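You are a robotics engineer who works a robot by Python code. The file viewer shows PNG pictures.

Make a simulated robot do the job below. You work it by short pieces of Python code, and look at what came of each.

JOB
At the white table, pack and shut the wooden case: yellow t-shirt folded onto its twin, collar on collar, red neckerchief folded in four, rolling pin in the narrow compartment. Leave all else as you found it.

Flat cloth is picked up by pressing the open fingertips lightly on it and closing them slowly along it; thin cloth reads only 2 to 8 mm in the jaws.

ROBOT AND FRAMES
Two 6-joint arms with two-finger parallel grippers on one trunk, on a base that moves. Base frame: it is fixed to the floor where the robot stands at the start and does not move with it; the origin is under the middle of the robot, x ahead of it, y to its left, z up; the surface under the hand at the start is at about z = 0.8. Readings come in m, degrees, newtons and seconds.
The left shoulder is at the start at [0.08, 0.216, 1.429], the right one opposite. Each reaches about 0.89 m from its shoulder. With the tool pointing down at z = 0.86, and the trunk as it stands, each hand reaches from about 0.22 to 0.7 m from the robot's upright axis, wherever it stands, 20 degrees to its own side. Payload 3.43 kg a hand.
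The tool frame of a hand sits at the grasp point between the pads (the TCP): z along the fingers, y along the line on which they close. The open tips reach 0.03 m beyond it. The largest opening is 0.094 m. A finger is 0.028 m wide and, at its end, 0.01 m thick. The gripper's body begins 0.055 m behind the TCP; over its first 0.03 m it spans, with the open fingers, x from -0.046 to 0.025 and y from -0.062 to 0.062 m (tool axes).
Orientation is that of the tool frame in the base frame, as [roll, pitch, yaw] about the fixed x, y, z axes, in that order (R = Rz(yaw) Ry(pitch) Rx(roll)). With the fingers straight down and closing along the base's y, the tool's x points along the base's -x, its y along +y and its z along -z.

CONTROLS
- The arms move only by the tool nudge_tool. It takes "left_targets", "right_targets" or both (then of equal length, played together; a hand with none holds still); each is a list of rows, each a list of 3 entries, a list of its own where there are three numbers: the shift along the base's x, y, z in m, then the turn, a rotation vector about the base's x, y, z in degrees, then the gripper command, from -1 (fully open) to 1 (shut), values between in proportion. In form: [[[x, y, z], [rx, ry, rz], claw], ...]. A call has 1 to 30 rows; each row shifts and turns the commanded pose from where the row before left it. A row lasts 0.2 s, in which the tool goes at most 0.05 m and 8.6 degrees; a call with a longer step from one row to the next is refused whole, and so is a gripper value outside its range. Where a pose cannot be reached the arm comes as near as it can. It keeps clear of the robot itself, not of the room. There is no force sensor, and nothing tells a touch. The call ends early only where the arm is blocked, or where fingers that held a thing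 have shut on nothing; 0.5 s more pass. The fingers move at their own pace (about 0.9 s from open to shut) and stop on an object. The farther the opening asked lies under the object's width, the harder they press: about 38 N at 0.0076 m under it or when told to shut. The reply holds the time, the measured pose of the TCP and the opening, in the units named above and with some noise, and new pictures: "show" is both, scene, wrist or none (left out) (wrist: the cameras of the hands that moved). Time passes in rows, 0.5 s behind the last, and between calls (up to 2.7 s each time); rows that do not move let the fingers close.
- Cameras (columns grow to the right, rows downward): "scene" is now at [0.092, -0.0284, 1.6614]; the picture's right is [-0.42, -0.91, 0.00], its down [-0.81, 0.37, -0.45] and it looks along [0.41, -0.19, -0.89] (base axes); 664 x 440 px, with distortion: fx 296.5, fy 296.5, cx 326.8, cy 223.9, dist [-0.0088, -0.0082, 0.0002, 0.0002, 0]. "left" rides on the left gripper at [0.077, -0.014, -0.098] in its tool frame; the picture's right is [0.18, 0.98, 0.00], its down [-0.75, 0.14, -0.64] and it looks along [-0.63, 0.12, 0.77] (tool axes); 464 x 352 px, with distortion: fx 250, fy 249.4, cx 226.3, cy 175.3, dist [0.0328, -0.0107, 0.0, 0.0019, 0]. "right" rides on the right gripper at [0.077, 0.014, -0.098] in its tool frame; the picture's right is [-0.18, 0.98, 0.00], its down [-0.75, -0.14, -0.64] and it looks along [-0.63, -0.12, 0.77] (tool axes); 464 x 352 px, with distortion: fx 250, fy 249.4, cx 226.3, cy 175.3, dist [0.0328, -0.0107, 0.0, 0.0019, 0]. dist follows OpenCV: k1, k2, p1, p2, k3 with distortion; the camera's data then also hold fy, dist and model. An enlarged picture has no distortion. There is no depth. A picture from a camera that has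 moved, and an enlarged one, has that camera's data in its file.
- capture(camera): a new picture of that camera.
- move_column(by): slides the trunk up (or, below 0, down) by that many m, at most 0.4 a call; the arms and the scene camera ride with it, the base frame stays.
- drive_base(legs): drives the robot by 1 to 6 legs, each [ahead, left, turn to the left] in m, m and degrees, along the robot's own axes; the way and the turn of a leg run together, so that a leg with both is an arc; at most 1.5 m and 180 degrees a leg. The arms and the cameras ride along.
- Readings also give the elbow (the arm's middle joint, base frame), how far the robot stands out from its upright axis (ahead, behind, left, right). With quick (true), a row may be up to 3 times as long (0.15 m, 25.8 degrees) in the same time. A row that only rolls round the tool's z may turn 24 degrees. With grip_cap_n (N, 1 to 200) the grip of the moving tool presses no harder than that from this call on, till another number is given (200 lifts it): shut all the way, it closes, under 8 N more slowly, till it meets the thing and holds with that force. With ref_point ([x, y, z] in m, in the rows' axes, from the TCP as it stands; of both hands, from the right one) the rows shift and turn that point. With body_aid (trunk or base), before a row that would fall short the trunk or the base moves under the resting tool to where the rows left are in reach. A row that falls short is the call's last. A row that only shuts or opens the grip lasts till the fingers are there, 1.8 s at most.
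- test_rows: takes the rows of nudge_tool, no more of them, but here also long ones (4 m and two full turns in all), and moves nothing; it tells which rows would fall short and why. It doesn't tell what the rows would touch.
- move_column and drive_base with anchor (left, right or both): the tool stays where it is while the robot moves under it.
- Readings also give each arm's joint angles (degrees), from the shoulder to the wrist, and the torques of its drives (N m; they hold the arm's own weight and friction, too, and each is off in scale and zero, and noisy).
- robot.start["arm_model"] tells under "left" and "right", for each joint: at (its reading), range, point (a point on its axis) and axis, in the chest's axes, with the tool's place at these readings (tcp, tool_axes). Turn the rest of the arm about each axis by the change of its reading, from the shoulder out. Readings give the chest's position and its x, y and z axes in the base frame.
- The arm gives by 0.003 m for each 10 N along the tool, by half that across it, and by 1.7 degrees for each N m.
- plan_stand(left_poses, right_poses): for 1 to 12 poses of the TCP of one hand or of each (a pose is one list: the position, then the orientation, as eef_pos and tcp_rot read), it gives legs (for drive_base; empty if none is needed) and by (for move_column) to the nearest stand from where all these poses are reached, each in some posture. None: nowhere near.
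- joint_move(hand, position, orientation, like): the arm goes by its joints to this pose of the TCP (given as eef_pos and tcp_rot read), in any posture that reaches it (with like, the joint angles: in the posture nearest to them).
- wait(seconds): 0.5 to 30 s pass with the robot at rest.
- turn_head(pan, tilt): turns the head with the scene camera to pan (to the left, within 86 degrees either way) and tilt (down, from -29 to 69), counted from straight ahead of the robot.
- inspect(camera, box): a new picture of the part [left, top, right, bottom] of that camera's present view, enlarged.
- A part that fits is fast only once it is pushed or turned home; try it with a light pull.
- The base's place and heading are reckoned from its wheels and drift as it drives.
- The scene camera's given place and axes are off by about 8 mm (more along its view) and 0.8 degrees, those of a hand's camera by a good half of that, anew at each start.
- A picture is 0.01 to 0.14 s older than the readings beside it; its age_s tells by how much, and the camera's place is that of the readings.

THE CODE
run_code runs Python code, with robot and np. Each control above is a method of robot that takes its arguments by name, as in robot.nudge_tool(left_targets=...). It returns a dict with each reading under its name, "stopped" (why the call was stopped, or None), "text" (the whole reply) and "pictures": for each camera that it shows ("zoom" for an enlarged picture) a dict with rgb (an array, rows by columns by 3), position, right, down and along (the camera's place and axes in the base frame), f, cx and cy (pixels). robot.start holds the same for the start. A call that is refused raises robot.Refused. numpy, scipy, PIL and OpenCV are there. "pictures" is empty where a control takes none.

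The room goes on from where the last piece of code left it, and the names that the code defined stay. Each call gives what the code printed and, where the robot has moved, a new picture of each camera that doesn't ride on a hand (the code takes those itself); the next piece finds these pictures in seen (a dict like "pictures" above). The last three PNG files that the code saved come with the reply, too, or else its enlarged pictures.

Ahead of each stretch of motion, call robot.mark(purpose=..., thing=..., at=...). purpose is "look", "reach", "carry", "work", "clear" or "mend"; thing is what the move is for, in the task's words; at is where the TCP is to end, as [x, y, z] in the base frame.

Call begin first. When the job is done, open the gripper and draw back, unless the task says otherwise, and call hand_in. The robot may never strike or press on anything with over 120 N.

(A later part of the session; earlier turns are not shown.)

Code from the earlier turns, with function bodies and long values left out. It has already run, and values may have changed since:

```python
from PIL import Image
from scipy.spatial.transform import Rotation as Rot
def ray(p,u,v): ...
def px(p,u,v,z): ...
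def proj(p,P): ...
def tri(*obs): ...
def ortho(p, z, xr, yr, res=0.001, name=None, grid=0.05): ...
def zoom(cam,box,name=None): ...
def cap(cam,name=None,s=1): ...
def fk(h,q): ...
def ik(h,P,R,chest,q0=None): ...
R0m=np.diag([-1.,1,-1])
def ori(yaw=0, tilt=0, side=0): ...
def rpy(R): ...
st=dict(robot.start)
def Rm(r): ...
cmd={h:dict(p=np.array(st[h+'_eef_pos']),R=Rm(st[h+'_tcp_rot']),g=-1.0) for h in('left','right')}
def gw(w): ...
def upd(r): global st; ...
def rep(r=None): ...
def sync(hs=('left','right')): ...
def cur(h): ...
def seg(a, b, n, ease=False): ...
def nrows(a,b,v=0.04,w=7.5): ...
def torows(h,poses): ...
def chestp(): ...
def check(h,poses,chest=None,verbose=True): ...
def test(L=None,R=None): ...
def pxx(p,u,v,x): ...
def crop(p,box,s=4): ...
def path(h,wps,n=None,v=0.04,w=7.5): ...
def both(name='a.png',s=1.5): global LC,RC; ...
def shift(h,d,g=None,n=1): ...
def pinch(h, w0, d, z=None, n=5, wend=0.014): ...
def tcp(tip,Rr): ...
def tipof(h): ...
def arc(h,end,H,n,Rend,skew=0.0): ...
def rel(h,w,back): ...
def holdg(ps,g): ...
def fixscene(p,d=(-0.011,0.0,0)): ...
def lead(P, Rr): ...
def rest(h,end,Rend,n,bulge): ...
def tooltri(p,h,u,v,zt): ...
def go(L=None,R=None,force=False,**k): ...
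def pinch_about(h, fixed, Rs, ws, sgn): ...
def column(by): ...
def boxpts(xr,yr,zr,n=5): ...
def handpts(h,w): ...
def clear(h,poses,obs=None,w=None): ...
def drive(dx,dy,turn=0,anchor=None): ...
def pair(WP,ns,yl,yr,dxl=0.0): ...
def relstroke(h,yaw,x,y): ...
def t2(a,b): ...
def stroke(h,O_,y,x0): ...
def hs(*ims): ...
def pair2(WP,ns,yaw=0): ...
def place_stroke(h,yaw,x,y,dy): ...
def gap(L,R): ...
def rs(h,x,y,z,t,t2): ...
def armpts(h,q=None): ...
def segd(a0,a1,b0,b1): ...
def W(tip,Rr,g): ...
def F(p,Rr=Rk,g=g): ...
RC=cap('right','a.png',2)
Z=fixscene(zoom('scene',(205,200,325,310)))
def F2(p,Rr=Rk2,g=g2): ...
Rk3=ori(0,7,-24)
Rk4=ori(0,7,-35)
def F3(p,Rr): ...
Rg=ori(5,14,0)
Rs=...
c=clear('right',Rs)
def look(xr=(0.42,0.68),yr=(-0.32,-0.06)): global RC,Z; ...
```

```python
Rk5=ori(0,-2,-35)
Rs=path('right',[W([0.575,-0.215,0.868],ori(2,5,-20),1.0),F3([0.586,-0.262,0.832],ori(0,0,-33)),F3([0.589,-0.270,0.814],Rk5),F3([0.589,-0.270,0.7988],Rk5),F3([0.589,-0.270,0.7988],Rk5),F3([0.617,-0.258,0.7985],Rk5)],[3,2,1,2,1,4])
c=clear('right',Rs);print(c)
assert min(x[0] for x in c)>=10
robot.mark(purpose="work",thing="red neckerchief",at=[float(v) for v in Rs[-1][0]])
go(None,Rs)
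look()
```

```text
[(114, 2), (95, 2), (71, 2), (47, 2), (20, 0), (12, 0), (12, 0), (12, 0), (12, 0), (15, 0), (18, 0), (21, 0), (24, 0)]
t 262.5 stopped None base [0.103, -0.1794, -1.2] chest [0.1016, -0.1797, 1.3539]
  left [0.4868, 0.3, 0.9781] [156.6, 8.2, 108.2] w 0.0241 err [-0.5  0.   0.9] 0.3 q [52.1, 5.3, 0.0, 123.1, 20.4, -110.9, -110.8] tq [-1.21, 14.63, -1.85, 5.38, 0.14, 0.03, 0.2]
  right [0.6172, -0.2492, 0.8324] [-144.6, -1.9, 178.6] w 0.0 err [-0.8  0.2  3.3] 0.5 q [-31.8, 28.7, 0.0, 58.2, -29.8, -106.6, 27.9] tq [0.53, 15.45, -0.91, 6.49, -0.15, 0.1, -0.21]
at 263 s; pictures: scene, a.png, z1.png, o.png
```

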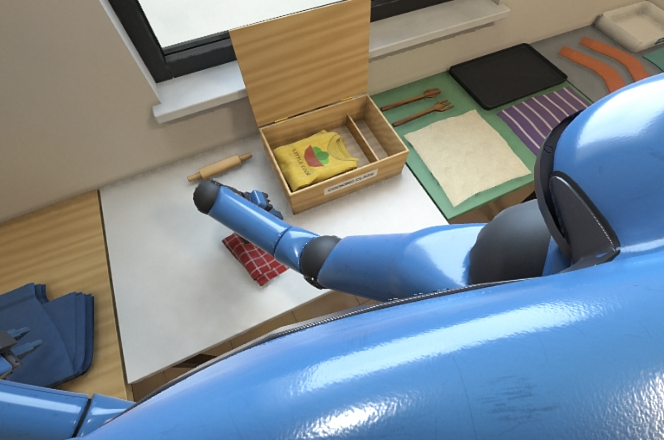

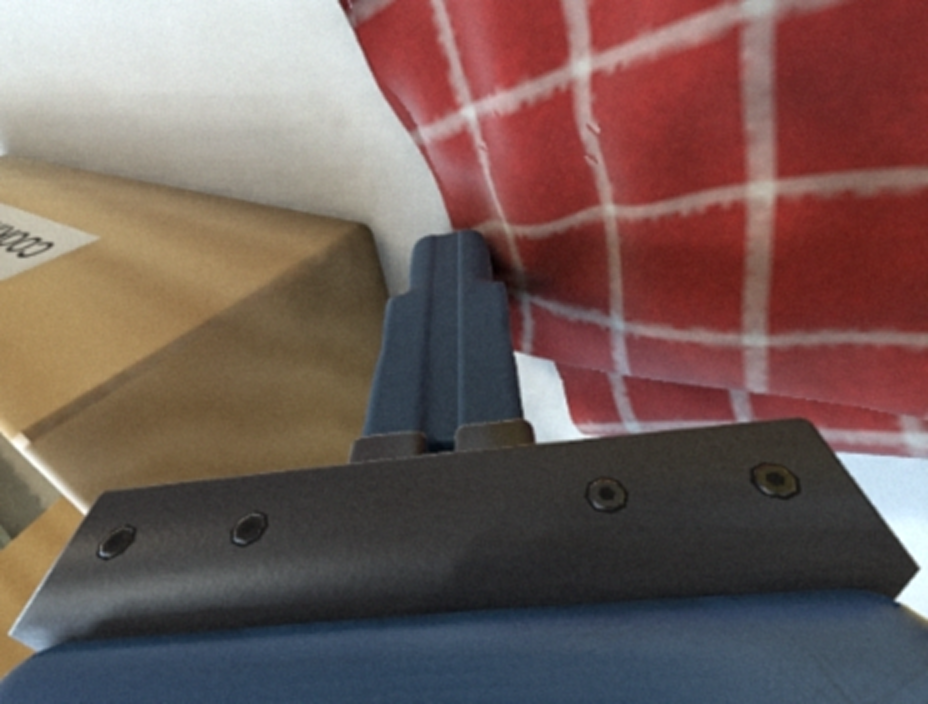

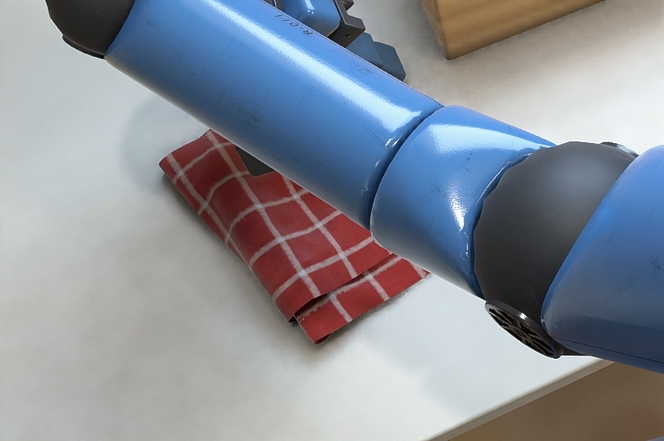

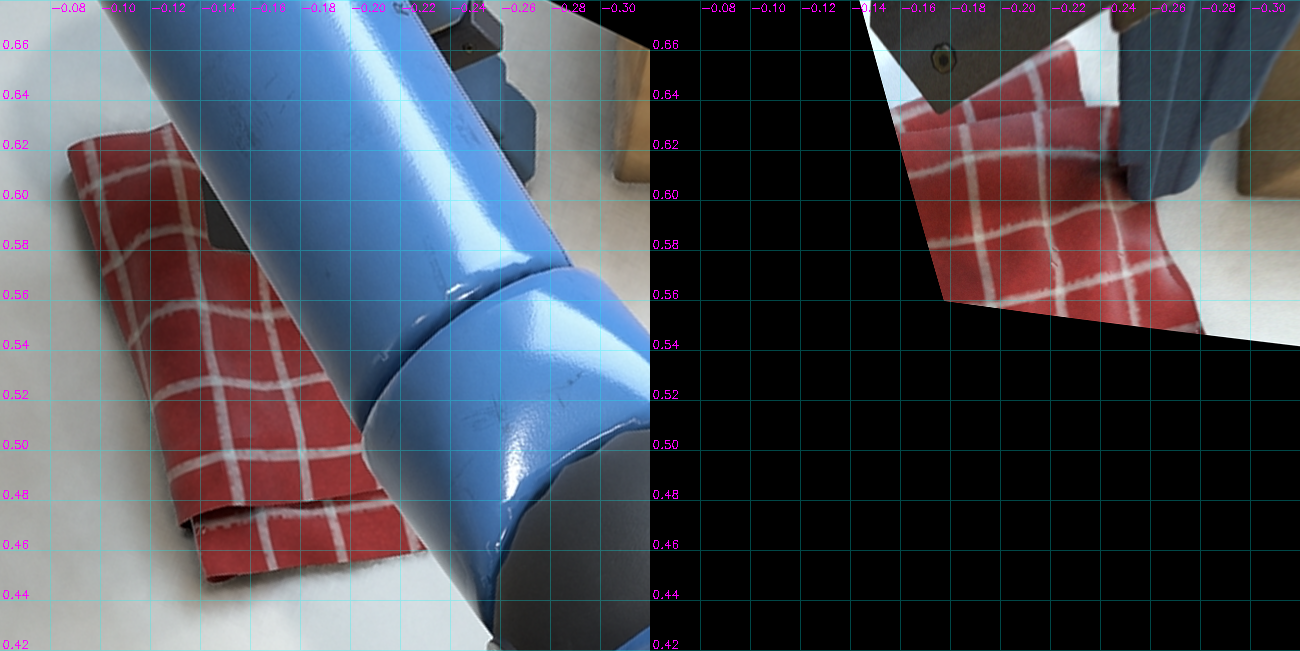

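```python
def ori2(yaw=0,tilt=0,side=0):
    return (Rot.from_euler('z',yaw,degrees=True)*Rot.from_euler('x',side,degrees=True)*Rot.from_euler('y',-tilt,degrees=True)).as_matrix()@R0m
for T in (10,14,18):
  print('tilt',T)
  for nm,tip,Rr,ch in [('grasp',(0.535,-0.115,0.803),ori2(15,T,0),(0.102,-0.18,1.354)),
     ('lift',(0.56,-0.17,0.93),ori2(10,T,0),(0.102,-0.18,1.354)),
     ('up',(0.62,-0.25,1.09),ori2(0,T,0),(0.102,-0.18,1.50)),
     ('over',(0.735,-0.60,1.06),ori2(0,T,-15),(0.102,-0.18,1.50)),
     ('over',(0.735,-0.60,1.06),ori2(0,T,-15),(0.2,-0.2,1.50)),
     ('over',(0.735,-0.60,1.06),ori2(0,T,-15),(0.2,-0.2,1.40)),
     ('over2',(0.735,-0.40,1.09),ori2(0,T,0),(0.2,-0.2,1.40)),
     ('over2',(0.735,-0.40,1.09),ori2(0,T,0),(0.102,-0.18,1.40)),
     ('end',(0.735,-0.415,0.868),ori2(0,T,-25),(0.102,-0.18,1.40)),
     ('end',(0.735,-0.415,0.868),ori2(0,T,-25),(0.102,-0.18,1.354)),
     ('end',(0.735,-0.415,0.868),ori2(0,T,-25),(0.2,-0.2,1.50)),
     ('end',(0.735,-0.415,0.868),ori2(0,T,-25),(0.2,-0.2,1.45)),
     ]:
    print(nm,ch,ik('right',tcp(tip,Rr),Rr,np.array(ch),st['right_joint angles']))
```

```text
tilt 10
grasp (0.102, -0.18, 1.354) (array([-40.7,   9.4,   0. ,  92.9,  -4.3, -93.3,  25.1]), 0.0)
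lift (0.102, -0.18, 1.354) (array([ -32.9,   13.3,    0. ,  111.4,   -4.3, -115. ,   20.7]), 1.5)
up (0.102, -0.18, 1.5) (array([ -20.1,   16.8,    0. ,  108.7,   -3.8, -115. ,   18.2]), 4.0)
over (0.102, -0.18, 1.5) (array([ 15.7,  31.5,   0. ,  78.2, -11.5, -95.7, -19.6]), 0.0)
over (0.2, -0.2, 1.5) (array([  16.7,   16.2,    0. ,  102.6,  -11.6, -104.4,  -22.4]), 0.0)
over (0.2, -0.2, 1.4) (array([  16.5,   21.6,    0. ,  112.5,  -13.3, -115. ,  -25.8]), 15.5)
over2 (0.2, -0.2, 1.4) (array([  -2.2,   16.9,    0. ,  122.9,   -0.5, -115. ,    1.8]), 50.8)
over2 (0.102, -0.18, 1.4) (array([   0.5,   34.7,    0. ,   96.7,    0.1, -115. ,   -0.4]), 23.8)
end (0.102, -0.18, 1.4) (array([ -8.7,  27.3,   0. ,  66.2, -26. , -86.9,   6.4]), 0.0)
end (0.102, -0.18, 1.354) (array([ -8.7,  27.5,   0. ,  74.2, -26. , -94.3,   2.8]), 0.0)
end (0.2, -0.2, 1.5) (array([-13.4,  12.7,   0. ,  70. , -26.9, -79.3,  15.4]), 0.0)
end (0.2, -0.2, 1.45) (array([-13.4,  11.3,   0. ,  81. , -26.4, -87.9,  11.1]), 0.0)
tilt 14
grasp (0.102, -0.18, 1.354) (array([-41.7,   7.1,   0. ,  95.3,  -6.2, -89.8,  26.1]), 0.0)
lift (0.102, -0.18, 1.354) (array([ -33.8,   11.2,    0. ,  113.9,   -6. , -112.1,   20.9]), 0.0)
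up (0.102, -0.18, 1.5) (array([ -20.9,   15.1,    0. ,  111.1,   -5.4, -113.1,   18.2]), 0.0)
over (0.102, -0.18, 1.5) (array([ 16.3,  28.9,   0. ,  82.1, -10. , -93.1, -20.3]), 0.0)
over (0.2, -0.2, 1.5) (array([  17.5,   13.8,    0. ,  105.4,   -9.8, -101. ,  -22.7]), 0.0)
over (0.2, -0.2, 1.4) (array([  17.4,   20.8,    0. ,  114.5,  -10.9, -115. ,  -25.8]), 6.7)
over2 (0.2, -0.2, 1.4) (array([  -2.3,   16.3,    0. ,  124.5,   -0.7, -115. ,    1.8]), 40.5)
over2 (0.102, -0.18, 1.4) (array([   0.5,   33.4,    0. ,   99.5,    0.2, -115. ,   -0.4]), 14.6)
end (0.102, -0.18, 1.4) (array([ -8.8,  24.3,   0. ,  70.5, -26.4, -84.1,   6. ]), 0.0)
end (0.102, -0.18, 1.354) (array([ -8.8,  24.6,   0. ,  78.2, -26.2, -91.4,   2.4]), 0.0)
end (0.2, -0.2, 1.5) (array([-13.7,  10. ,   0. ,  73.1, -28. , -75.9,  15.8]), 0.0)
end (0.2, -0.2, 1.45) (array([-13.7,   8.7,   0. ,  83.9, -27.2, -84.3,  11.3]), 0.0)
tilt 18
grasp (0.102, -0.18, 1.354) (array([-42.8,   4.8,   0. ,  97.3,  -8.3, -86.1,  27.2]), 0.0)
lift (0.102, -0.18, 1.354) (array([ -34.8,    8.8,    0. ,  116.2,   -7.8, -108.4,   21.2]), 0.0)
up (0.102, -0.18, 1.5) (array([ -21.7,   12.7,    0. ,  113.6,   -6.9, -109.5,   18.4]), 0.0)
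over (0.102, -0.18, 1.5) (array([ 17. ,  26.3,   0. ,  85.5,  -8.3, -90.1, -21. ]), 0.0)
over (0.2, -0.2, 1.5) (array([ 18.3,  11.4,   0. , 107.9,  -7.9, -97.3, -23.2]), 0.0)
over (0.2, -0.2, 1.4) (array([  18.3,   19.7,    0. ,  116.6,   -8.6, -114.1,  -25.8]), 0.0)
over2 (0.2, -0.2, 1.4) (array([  -2.4,   15.7,    0. ,  126.1,   -0.9, -115. ,    1.8]), 30.1)
over2 (0.102, -0.18, 1.4) (array([   0.5,   32.3,    0. ,  102.1,    0.2, -115. ,   -0.4]), 5.2)
end (0.102, -0.18, 1.4) (array([ -8.9,  21.4,   0. ,  74.2, -26.8, -80.9,   5.7]), 0.0)
end (0.102, -0.18, 1.354) (array([ -8.9,  21.8,   0. ,  81.8, -26.4, -88.1,   2.1]), 0.0)
end (0.2, -0.2, 1.5) (array([-14. ,   7.4,   0. ,  75.6, -29.2, -72.2,  16.3]), 0.0)
end (0.2, -0.2, 1.45) (array([-14. ,   6.1,   0. ,  86.3, -28.1, -80.5,  11.7]), 0.0)
at 263 s; pictures: none, as the robot has not moved
```

```python
for nm,tip,Rr in [('grasp',(0.535,-0.115,0.803),ori2(15,15,0)),('up',(0.62,-0.25,1.09),ori2(0,15,0)),('end',(0.735,-0.415,0.868),ori2(0,15,-25))]:
    print(nm,ik('right',tcp(tip,Rr),Rr,np.array((0.102,-0.18,1.494)),st['right_joint angles']))
Rg=ori2(16,15,0)
robot.mark(purpose="reach",thing="red neckerchief",at=[0.515,-0.125,0.92])
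column(0.14)
S1=fixscene(zoom('scene',(225,215,325,305),'z0.png'))
RC1=cap('right')
Rs=path('right',[W([0.522,-0.125,0.895],Rg,gw(0.05))],[7])
go(None,Rs)
def look(xr=(0.42,0.68),yr=(-0.32,-0.06),box=(225,215,325,305)):
    global RC,Z
    RC=cap('right','a.png',2)
    Z=fixscene(zoom('scene',box))
    o1=ortho(Z,0.808,xr,yr,0.0004,None,0.02)
    o2=ortho(RC,0.808,xr,yr,0.0004,None,0.02)
    Image.fromarray(hs(o1,o2)).save('o.png')
look()
Image.fromarray(hs(ortho(S1,0.808,(0.42,0.68),(-0.32,-0.06),0.0004,None,0.02),ortho(RC1,0.808,(0.42,0.68),(-0.32,-0.06),0.0004,None,0.02))).save('o2.png')
```

```text
grasp (array([-42. ,   9.6,   0. ,  66.3,  -7.6, -62.7,  29.7]), 0.0)
up (array([ -21.1,   15. ,    0. ,  112.3,   -5.8, -113.2,   18.1]), 0.0)
end (array([ -8.8,  27.6,   0. ,  47.7, -29. , -65.9,  15.4]), 0.0)
t 264.8 stopped None base [0.103, -0.1794, -1.2] chest [0.102, -0.1799, 1.4937]
  left [0.4871, 0.2999, 1.1177] [156.6, 8.2, 108.2] w 0.0241 err [-0.2 -0.1  0.5] 0.3 q [52.1, 5.3, 0.0, 123.1, 20.4, -110.9, -110.8] tq [-1.49, 15.01, -1.71, 6.11, 0.16, -0.14, 0.2]
  right [0.6173, -0.2495, 0.9708] [-144.7, -1.9, 178.6] w 0.0 err [-0.7 -0.1  1.7] 0.5 q [-31.8, 28.6, 0.0, 58.1, -29.7, -106.4, 27.9] tq [0.42, 16.39, -0.84, 7.22, -0.65, -0.52, -0.21]
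t 266.7 stopped None base [0.103, -0.1794, -1.2] chest [0.1019, -0.1798, 1.4937]
  left [0.4871, 0.2999, 1.1182] [156.6, 8.2, 108.2] w 0.0241 err [-0.2 -0.1  1. ] 0.3 q [52.1, 5.3, 0.0, 123.1, 20.4, -111.0, -110.8] tq [-1.79, 14.72, -1.16, 5.77, 0.08, 0.03, 0.16]
  right [0.5136, -0.1267, 0.9266] [-179.6, 14.6, -163.8] w 0.0497 err [-0.9  0.4  2.6] 0.6 q [-43.1, 4.5, 0.0, 90.3, -6.7, -81.9, 26.0] tq [0.77, 11.19, -0.86, 7.52, -0.05, 0.13, -0.21]
at 267 s; pictures: scene, a.png, o.png, o2.png
```

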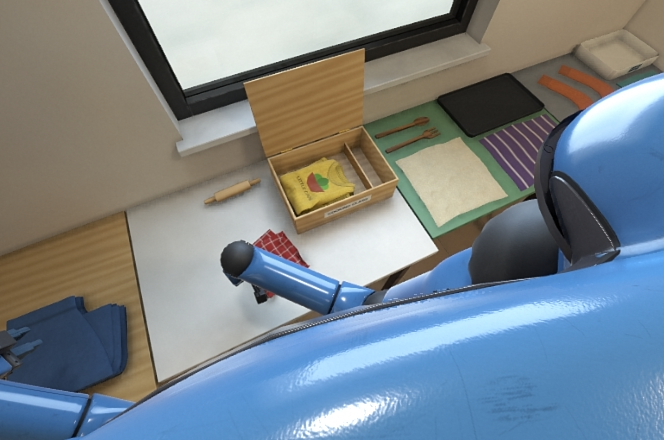

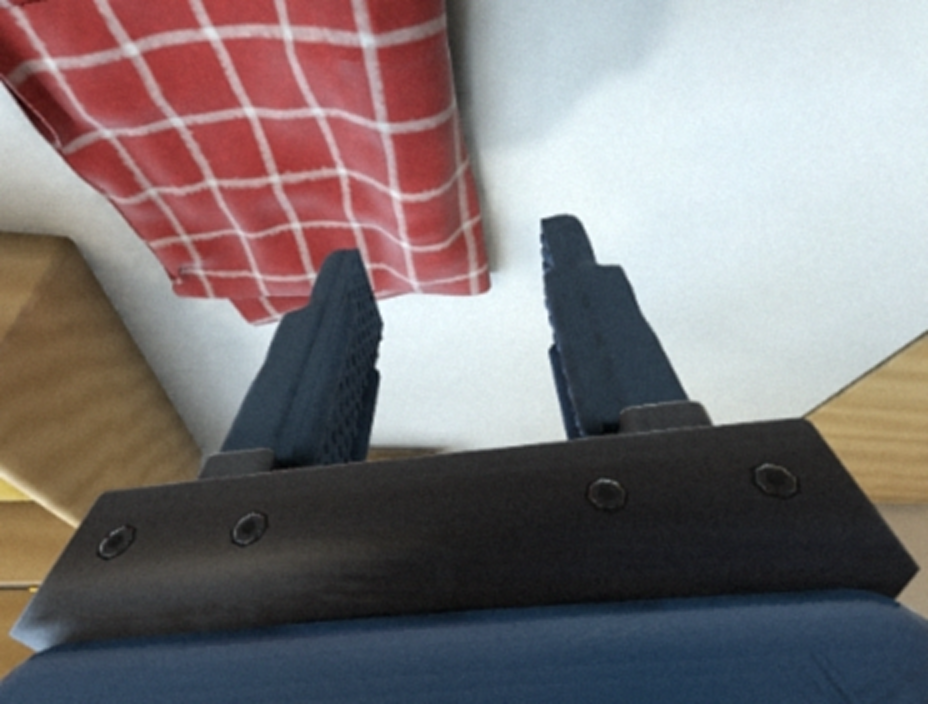

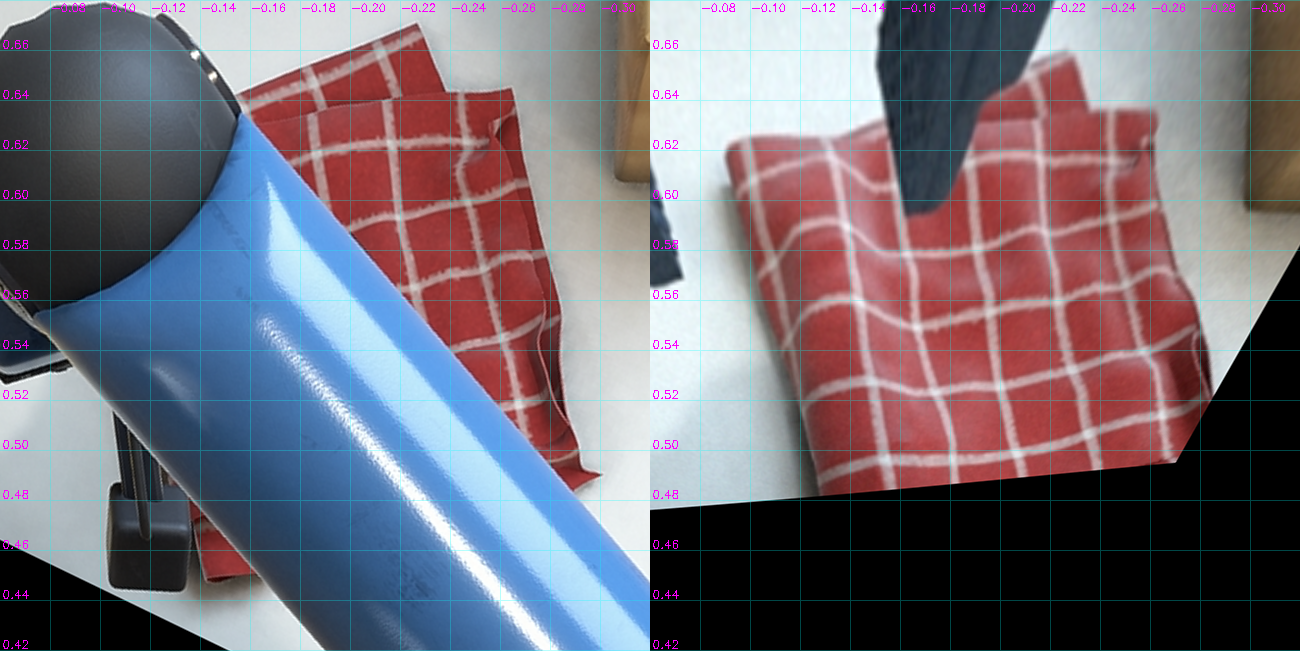

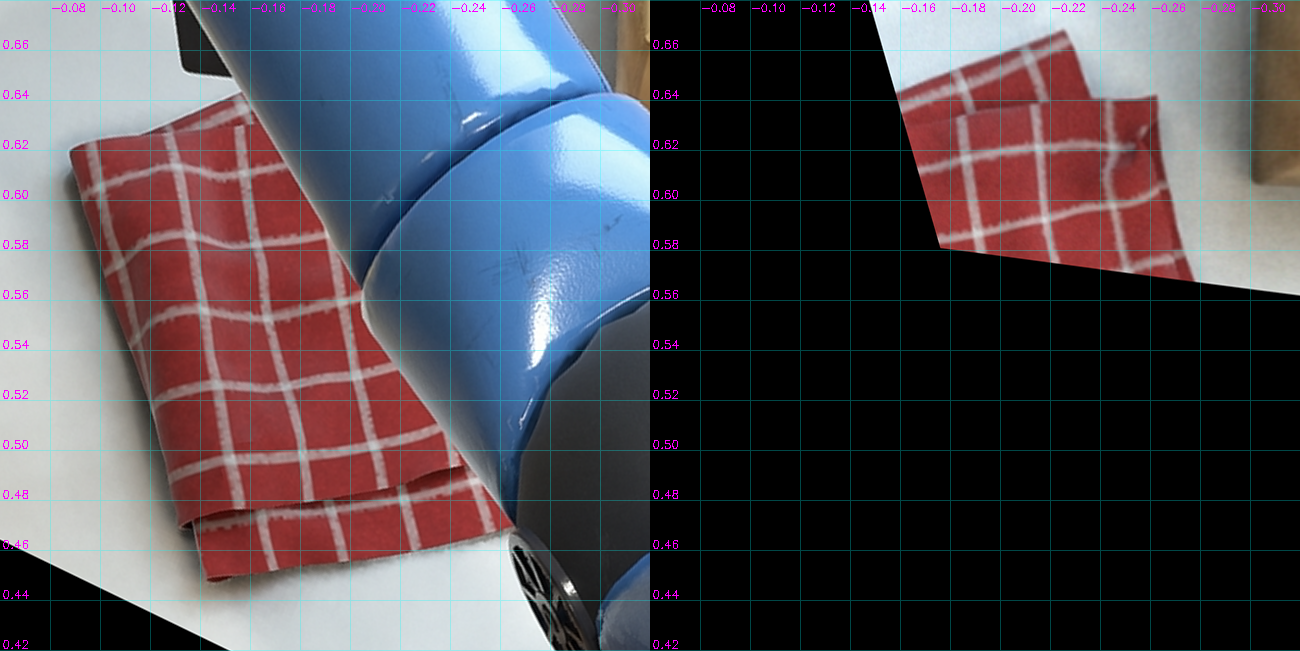

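```python
Rg=ori2(16.5,15,-4)
nrm=np.array([np.sin(np.radians(16.5)),-np.cos(np.radians(16.5)),0])
E=np.array([0.540,-0.1125,0.8045]);w0=0.042
C=E+nrm*(0.035-w0/2)
Rs=path('right',[W(C+[0,0,0.035],Rg,gw(w0)),W(C+[0,0,0.012],Rg,gw(w0)),W(C,Rg,gw(w0)),W(C,Rg,gw(w0))],[2,1,2,1])
p0=Rs[-1][0]
for w in np.linspace(w0,0.014,6)[1:]:
    Rs.append((p0-nrm*(w0-w)/2+[0,0,0.001*(w0-w)/0.028],Rg,gw(w)))
e=p0-nrm*(w0-0.007)/2+[0,0,0.0015]
Rs+=[(e,Rg,1.0)]*3
robot.mark(purpose="reach",thing="red neckerchief",at=[float(v) for v in e])
go(None,Rs)
look()
```

```text
t 269.8 stopped None base [0.103, -0.1793, -1.2] chest [0.1017, -0.1799, 1.4937]
  left [0.4869, 0.2998, 1.1184] [156.6, 8.2, 108.2] w 0.0241 err [-0.4 -0.2  1.2] 0.3 q [52.1, 5.3, 0.0, 123.1, 20.4, -111.0, -110.8] tq [-1.9, 14.89, -1.73, 5.07, 0.1, 0.07, 0.22]
  right [0.5301, -0.1086, 0.8376] [-175.5, 14.7, -162.3] w 0.0022 err [-0.9  0.8  2.7] 0.4 q [-45.1, 12.7, 0.0, 63.3, -11.6, -65.1, 30.8] tq [0.56, 12.03, -0.81, 7.04, -0.19, 0.2, -0.18]
at 270 s; pictures: scene, a.png, o.png
```

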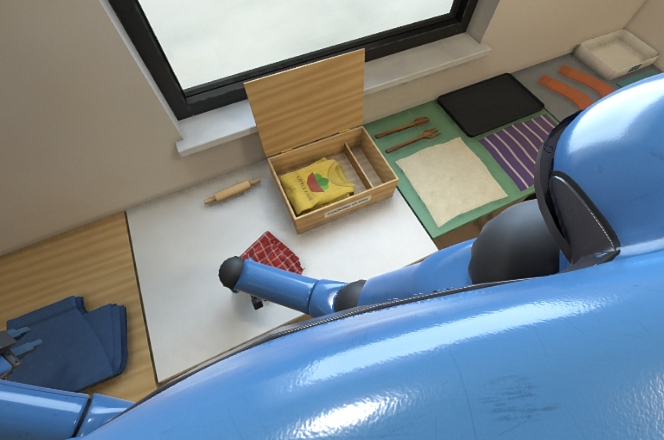

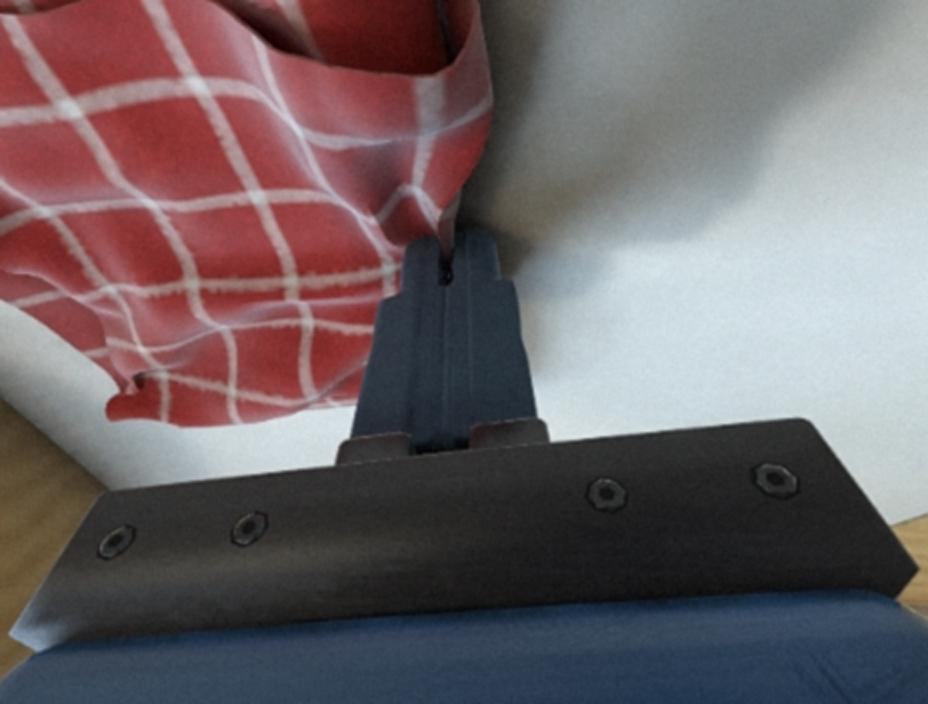

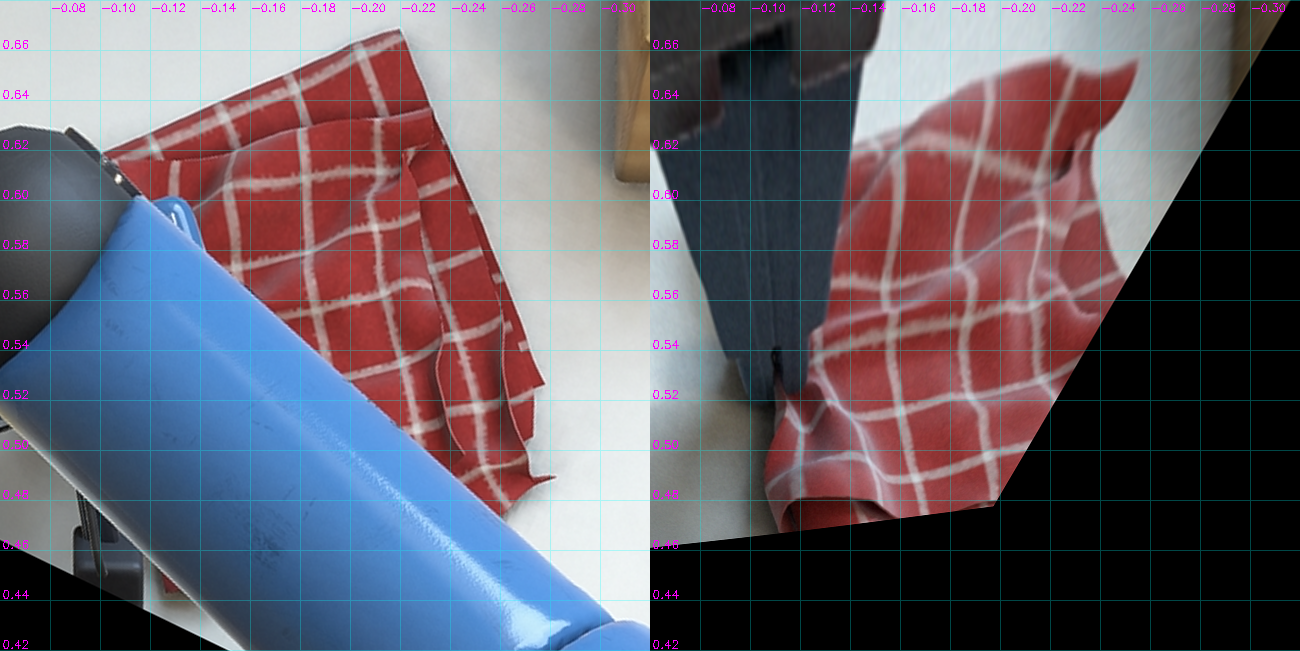

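```python
z=zoom('right',(150,0,310,160),'z1.png')
Rs=[];w1=0.046
e0=e+[0,0,-0.0012]
for w in np.linspace(0.007,w1,7)[1:]:
    f=(w-0.007)/(w1-0.007)
    Rs.append((e0+nrm*((w-0.007)/2-0.005*f)+[0,0,-0.0005*f],Rg,gw(w)))
Rs=[(e0,Rg,gw(0.013))]+Rs+[Rs[-1]]
robot.mark(purpose="mend",thing="red neckerchief",at=[float(v) for v in Rs[-1][0]])
go(None,Rs)
look()
```

```text
t 271.5 stopped None base [0.103, -0.1793, -1.2] chest [0.1018, -0.18, 1.4937]
  left [0.487, 0.2998, 1.1184] [156.6, 8.2, 108.2] w 0.0241 err [-0.3 -0.2  1.2] 0.3 q [52.1, 5.3, 0.0, 123.1, 20.4, -111.0, -110.8] tq [-1.35, 14.64, -1.93, 5.54, 0.08, 0.05, 0.11]
  right [0.5345, -0.1226, 0.8353] [-175.5, 14.6, -162.3] w 0.0464 err [-0.6  0.7  2.1] 0.5 q [-43.3, 11.7, 0.0, 64.2, -11.2, -64.8, 28.8] tq [0.34, 12.18, -0.85, 7.43, -0.2, 0.22, -0.16]
at 272 s; pictures: scene, z1.png, a.png, o.png
```

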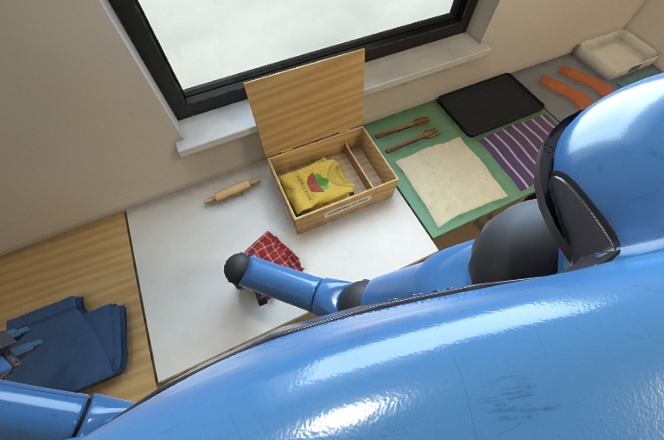

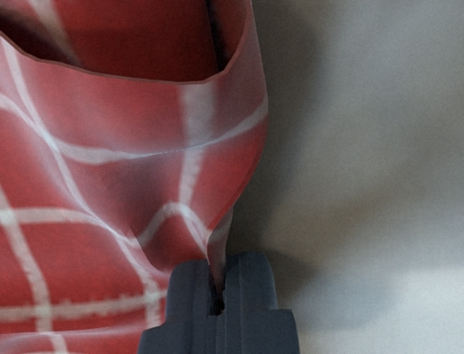

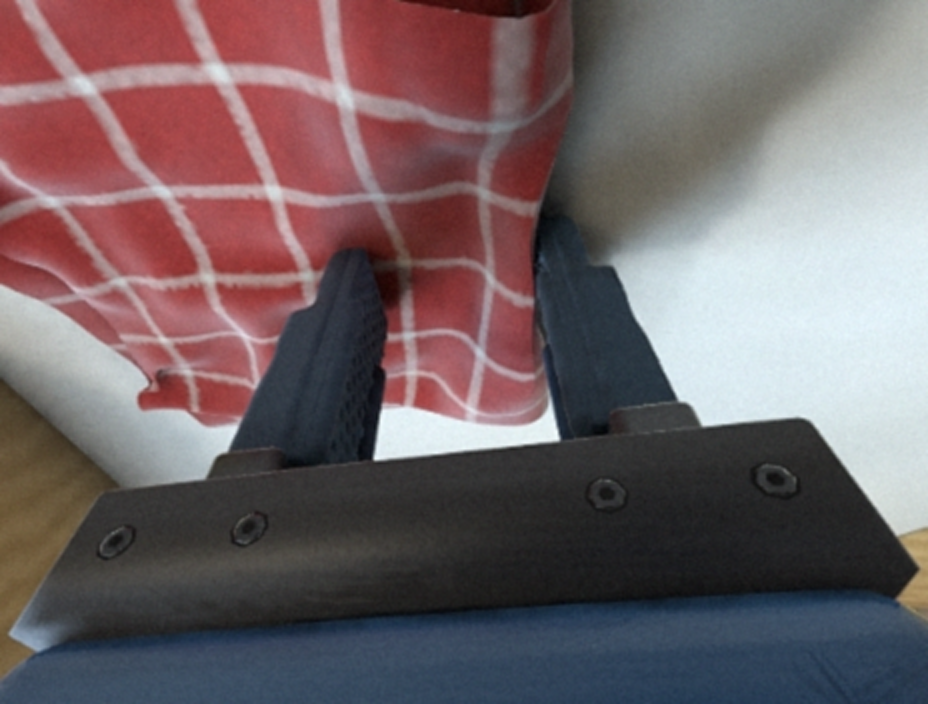

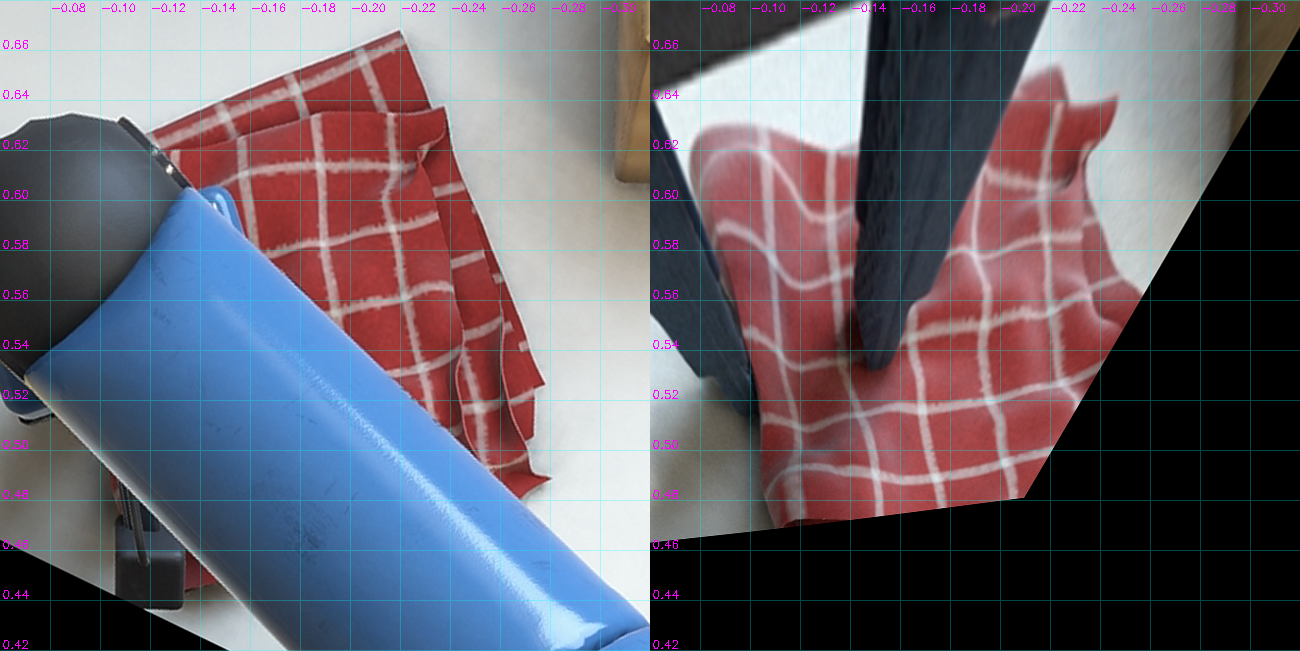

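```python
Rg2=ori2(16.5,15,-1.5)
t=tipof('right');print(t)
robot.mark(purpose="reach",thing="red neckerchief",at=[float(v) for v in e])
go(None,path('right',[W(t+[0,0,-0.0035],Rg2,gw(w1))],[2]))
ez=st['right_eef_pos'][2]-cmd['right']['p'][2];print(ez)
if ez>0.0036:
    p0=cmd['right']['p'].copy();Rs=[]
    for w in np.linspace(w1,0.014,7)[1:]:
        Rs.append((p0-nrm*(w1-w)/2,Rg2,gw(w)))
    e=p0-nrm*(w1-0.007)/2
    Rs+=[(e,Rg2,1.0)]*3
    go(None,Rs)
look()
```

```text
[ 0.543 -0.123  0.804]
t 272.2 stopped None base [0.103, -0.1793, -1.2] chest [0.1012, -0.1801, 1.4938]
  left [0.4866, 0.2998, 1.1186] [156.6, 8.2, 108.2] w 0.0241 err [-0.7 -0.2  1.4] 0.3 q [52.1, 5.3, 0.0, 123.1, 20.4, -111.0, -110.8] tq [-0.69, 14.46, -1.73, 5.35, 0.11, 0.12, 0.09]
  right [0.5349, -0.1238, 0.834] [-178.2, 14.6, -162.9] w 0.0464 err [-0.6  0.7  4.2] 0.5 q [-41.9, 11.0, 0.0, 64.9, -8.3, -63.5, 26.9] tq [0.45, 10.68, -0.78, 5.76, 0.0, 0.11, -0.16]
0.004232155171011831
t 274.1 stopped None base [0.103, -0.1794, -1.2] chest [0.1015, -0.1803, 1.4937]
  left [0.4868, 0.2995, 1.1186] [156.6, 8.2, 108.2] w 0.0241 err [-0.5 -0.5  1.4] 0.3 q [52.1, 5.3, 0.0, 123.1, 20.4, -111.0, -110.8] tq [-1.46, 15.21, -1.15, 5.42, 0.09, 0.09, 0.15]
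  right [0.5295, -0.1054, 0.8345] [-178.2, 14.5, -162.9] w 0.0043 err [-0.4  0.4  4.7] 0.6 q [-44.4, 12.6, 0.0, 62.9, -9.0, -63.5, 29.6] tq [-0.21, 10.99, -0.81, 5.52, 0.33, 0.2, -0.13]
at 274 s; pictures: scene, a.png, o.png
```

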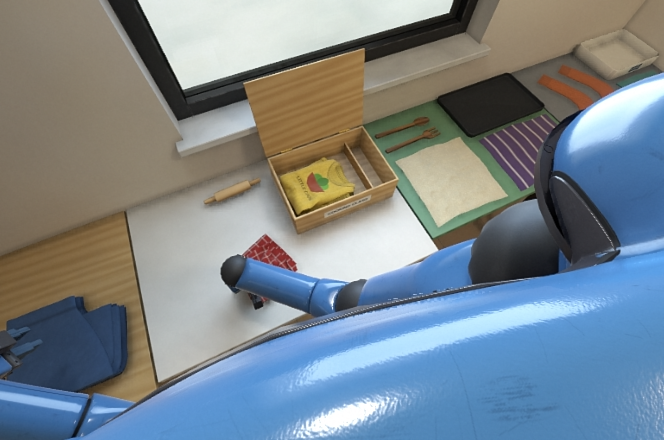

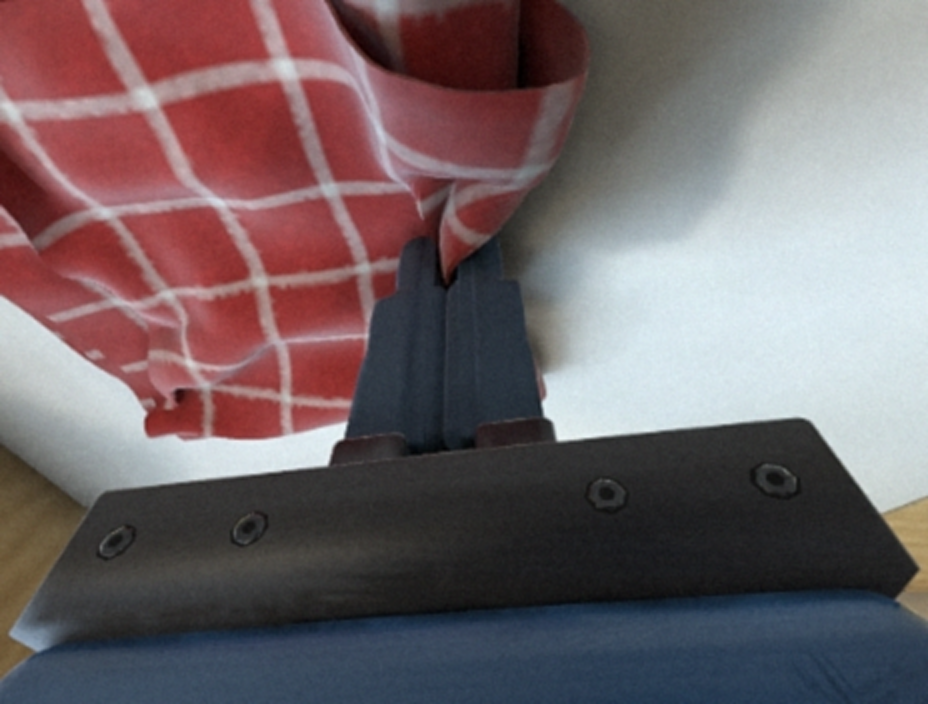

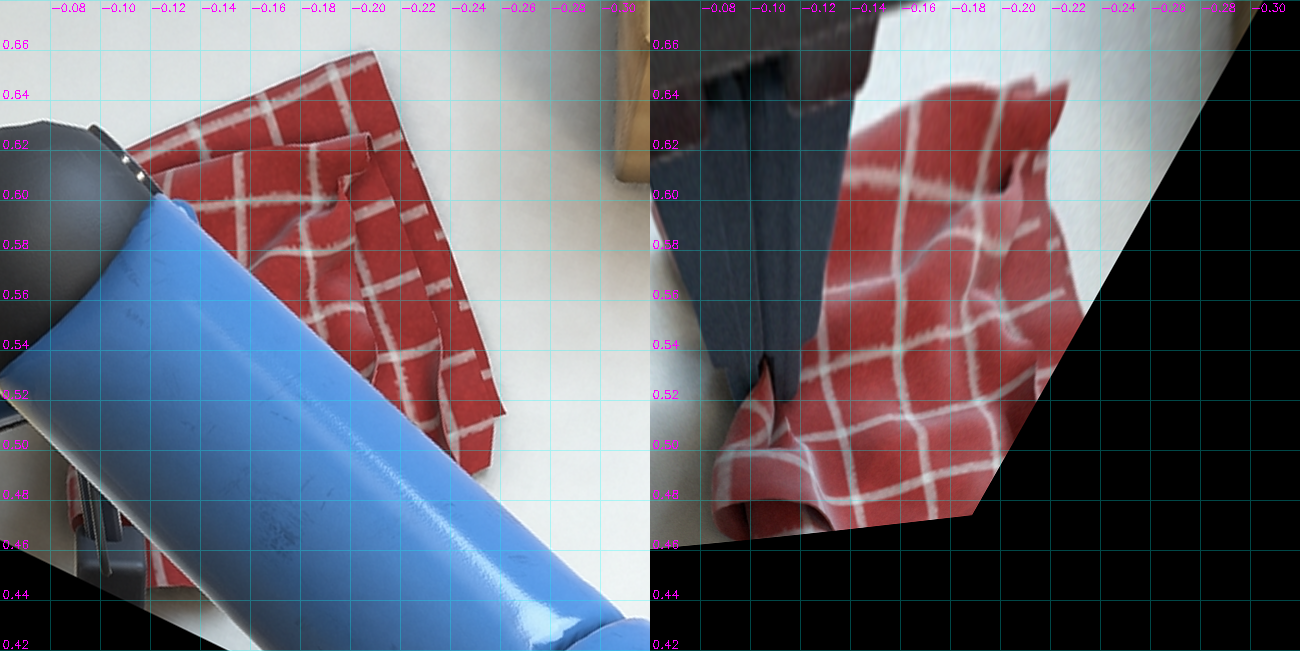

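```python
Rs=path('right',[W([0.541,-0.113,0.83],ori2(16.5,15,-2),1.0),W([0.553,-0.15,0.89],ori2(14,15,-3),1.0),W([0.58,-0.20,0.99],ori2(8,15,-4),1.0),W([0.635,-0.255,1.08],ori2(0,15,-5),1.0)],[2,3,4,4])
robot.mark(purpose="carry",thing="red neckerchief",at=[float(v) for v in Rs[-1][0]])
go(None,Rs)
RC=cap('right','a.png',2)
Z=fixscene(zoom('scene',(200,150,380,300),'z1.png'))
```

```text
t 277.3 stopped None base [0.103, -0.1794, -1.2] chest [0.102, -0.1799, 1.4937]
  left [0.4871, 0.2998, 1.1183] [156.6, 8.2, 108.2] w 0.0241 err [-0.2 -0.2  1.1] 0.3 q [52.1, 5.3, 0.0, 123.1, 20.4, -111.0, -110.8] tq [-1.7, 14.76, -1.56, 5.54, 0.08, -0.01, 0.16]
  right [0.6266, -0.2517, 1.1117] [-174.7, 14.6, -178.8] w 0.004 err [-0.6  0.8  2.8] 0.4 q [-23.5, 17.9, 0.0, 106.6, -11.0, -112.3, 16.5] tq [-0.09, 13.74, -0.74, 6.96, -0.29, 0.32, -0.11]
at 278 s; pictures: scene, a.png, z1.png
```

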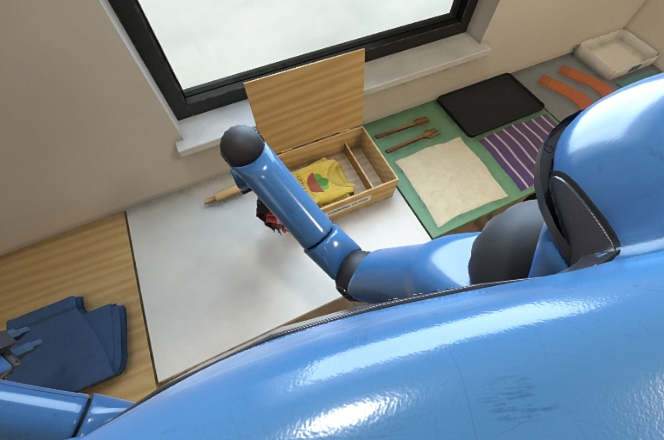

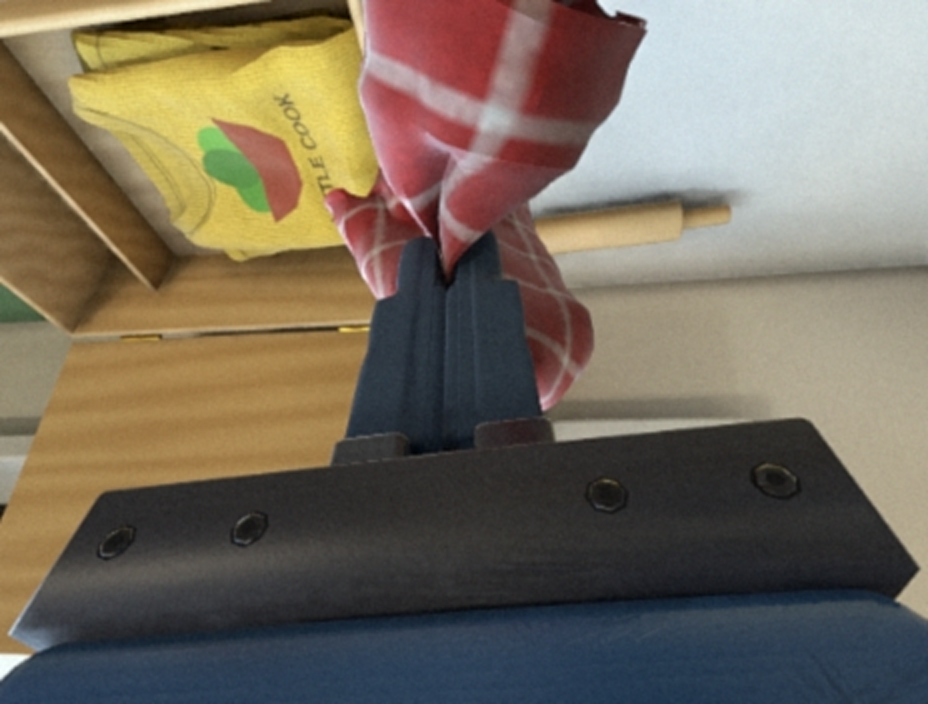

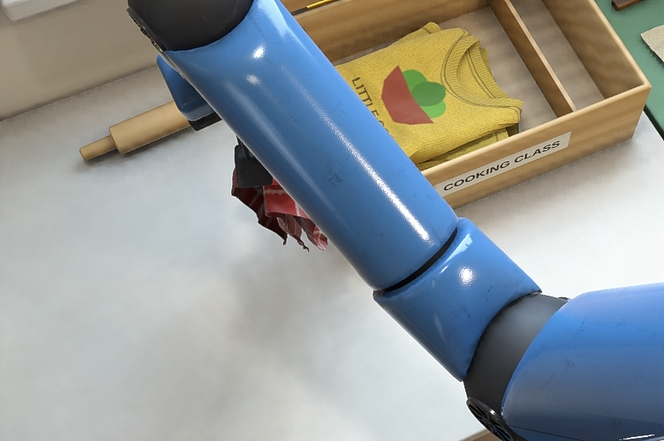

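```python
ZR=zoom('right',(20,0,200,137))
o1=ortho(Z,0.85,(0.60,0.88),(-0.64,-0.30),0.0005,None,0.02)
o2=ortho(ZR,0.85,(0.60,0.88),(-0.64,-0.30),0.0005,None,0.02)
Image.fromarray(hs(o1,o2)).save('o.png')
X=0.741
wp=[((0.69,-0.36,1.09),-7),((0.735,-0.50,1.088),-10),((X,-0.565,1.065),-13),((X,-0.585,1.035),-15),((X,-0.578,1.012),-17),((X,-0.555,0.990),-19),((X,-0.515,0.960),-21),((X,-0.465,0.918),-23),((X,-0.418,0.874),-24)]
Rs=path('right',[W(p,ori2(0,15,s),1.0) for p,s in wp],[3,4,2,1,1,1,2,3,3])
print(clear('right',Rs));test(None,Rs);check('right',Rs)
```

```text
[(167, 0), (168, 0), (153, 5), (141, 5), (130, 5), (119, 5), (108, 5), (105, 5), (102, 5), (102, 5), (102, 5), (102, 5), (102, 5), (102, 5), (98, 3), (86, 2), (71, 2), (56, 2), (35, 0), (14, 0)]
every row is in reach
right bad [] qmin [ -17.3   18.     0.    48.4  -27.6 -111.2  -18.3] qmax [ 14.7  28.7   0.  106.3  -7.8 -66.3  13.8]
at 279 s; pictures: scene, o.png
```

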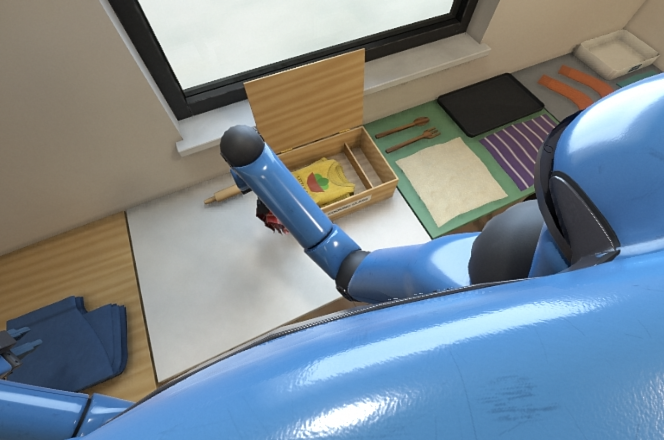

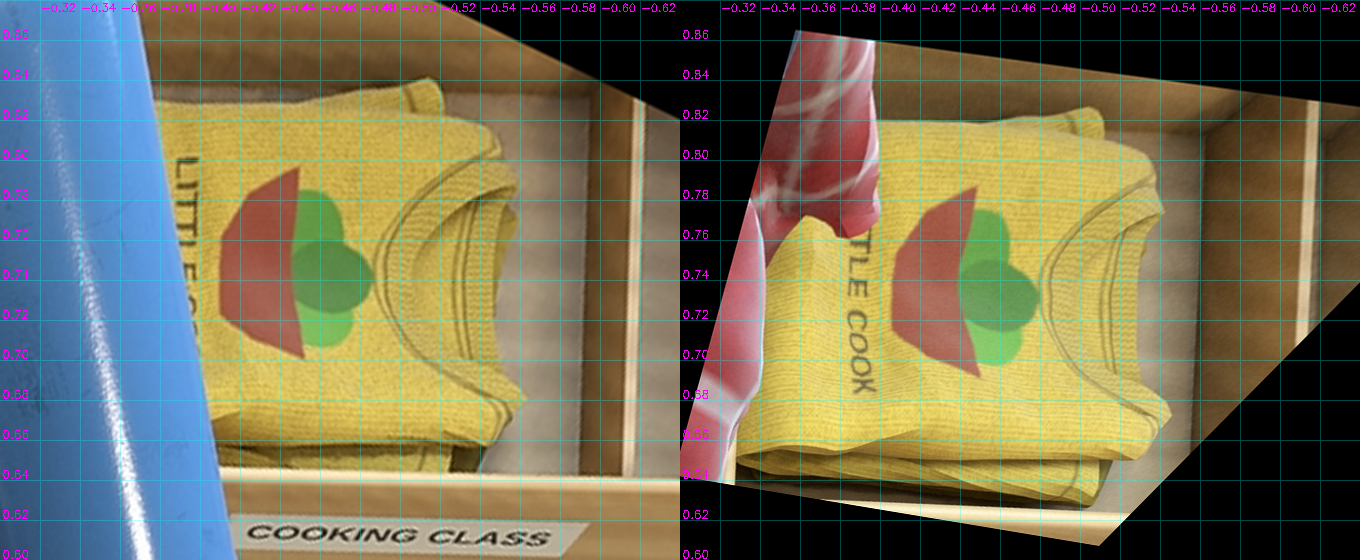

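```python
wp=[((0.69,-0.36,1.09),-7),((0.735,-0.50,1.085),-10),((X,-0.56,1.06),-13),((X,-0.575,1.028),-15),((X,-0.570,1.0),-17),((X,-0.556,0.978),-18),((X,-0.530,0.957),-20),((X,-0.50,0.936),-21),((X,-0.46,0.905),-23),((X,-0.416,0.874),-24)]
Rs=path('right',[W(p,ori2(0,15,s),1.0) for p,s in wp],[3,4,2,1,1,1,2,2,2,3])
c=clear('right',Rs);print(c)
assert min(x[0] for x in c)>=10
robot.mark(purpose="carry",thing="red neckerchief",at=[float(v) for v in Rs[-1][0]])
go(None,Rs)
def look2(z=0.85,box=(270,135,400,235)):
    global RC,Z
    RC=cap('right','a.png',2)
    Z=fixscene(zoom('scene',box,'z1.png'))
    o1=ortho(Z,z,(0.60,0.88),(-0.64,-0.30),0.0005,None,0.02)
    o2=ortho(RC,z,(0.60,0.88),(-0.64,-0.30),0.0005,None,0.02)
    Image.fromarray(hs(o1,o2)).save('o.png')
look2()
```

```text
[(167, 0), (168, 0), (153, 5), (141, 5), (130, 5), (119, 5), (108, 5), (105, 5), (102, 5), (102, 5), (102, 5), (101, 4), (95, 4), (92, 4), (93, 4), (91, 2), (75, 2), (58, 2), (47, 2), (30, 0), (12, 0)]
t 283.7 stopped None base [0.103, -0.1793, -1.2] chest [0.1022, -0.1795, 1.4937]
  left [0.4873, 0.3001, 1.1181] [156.6, 8.2, 108.2] w 0.0241 err [-0.   0.1  0.9] 0.3 q [52.1, 5.3, 0.0, 123.1, 20.4, -111.0, -110.8] tq [-1.52, 15.28, -1.52, 5.25, 0.11, 0.03, 0.15]
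  right [0.7321, -0.4029, 0.9029] [-155.3, 13.3, -174.2] w 0.004 err [-1.1  1.3  2.4] 0.6 q [-9.5, 29.1, 0.0, 47.4, -27.6, -66.9, 14.4] tq [0.21, 16.95, -0.77, 7.46, -0.42, 0.0, -0.19]
at 284 s; pictures: scene, a.png, z1.png, o.png
```

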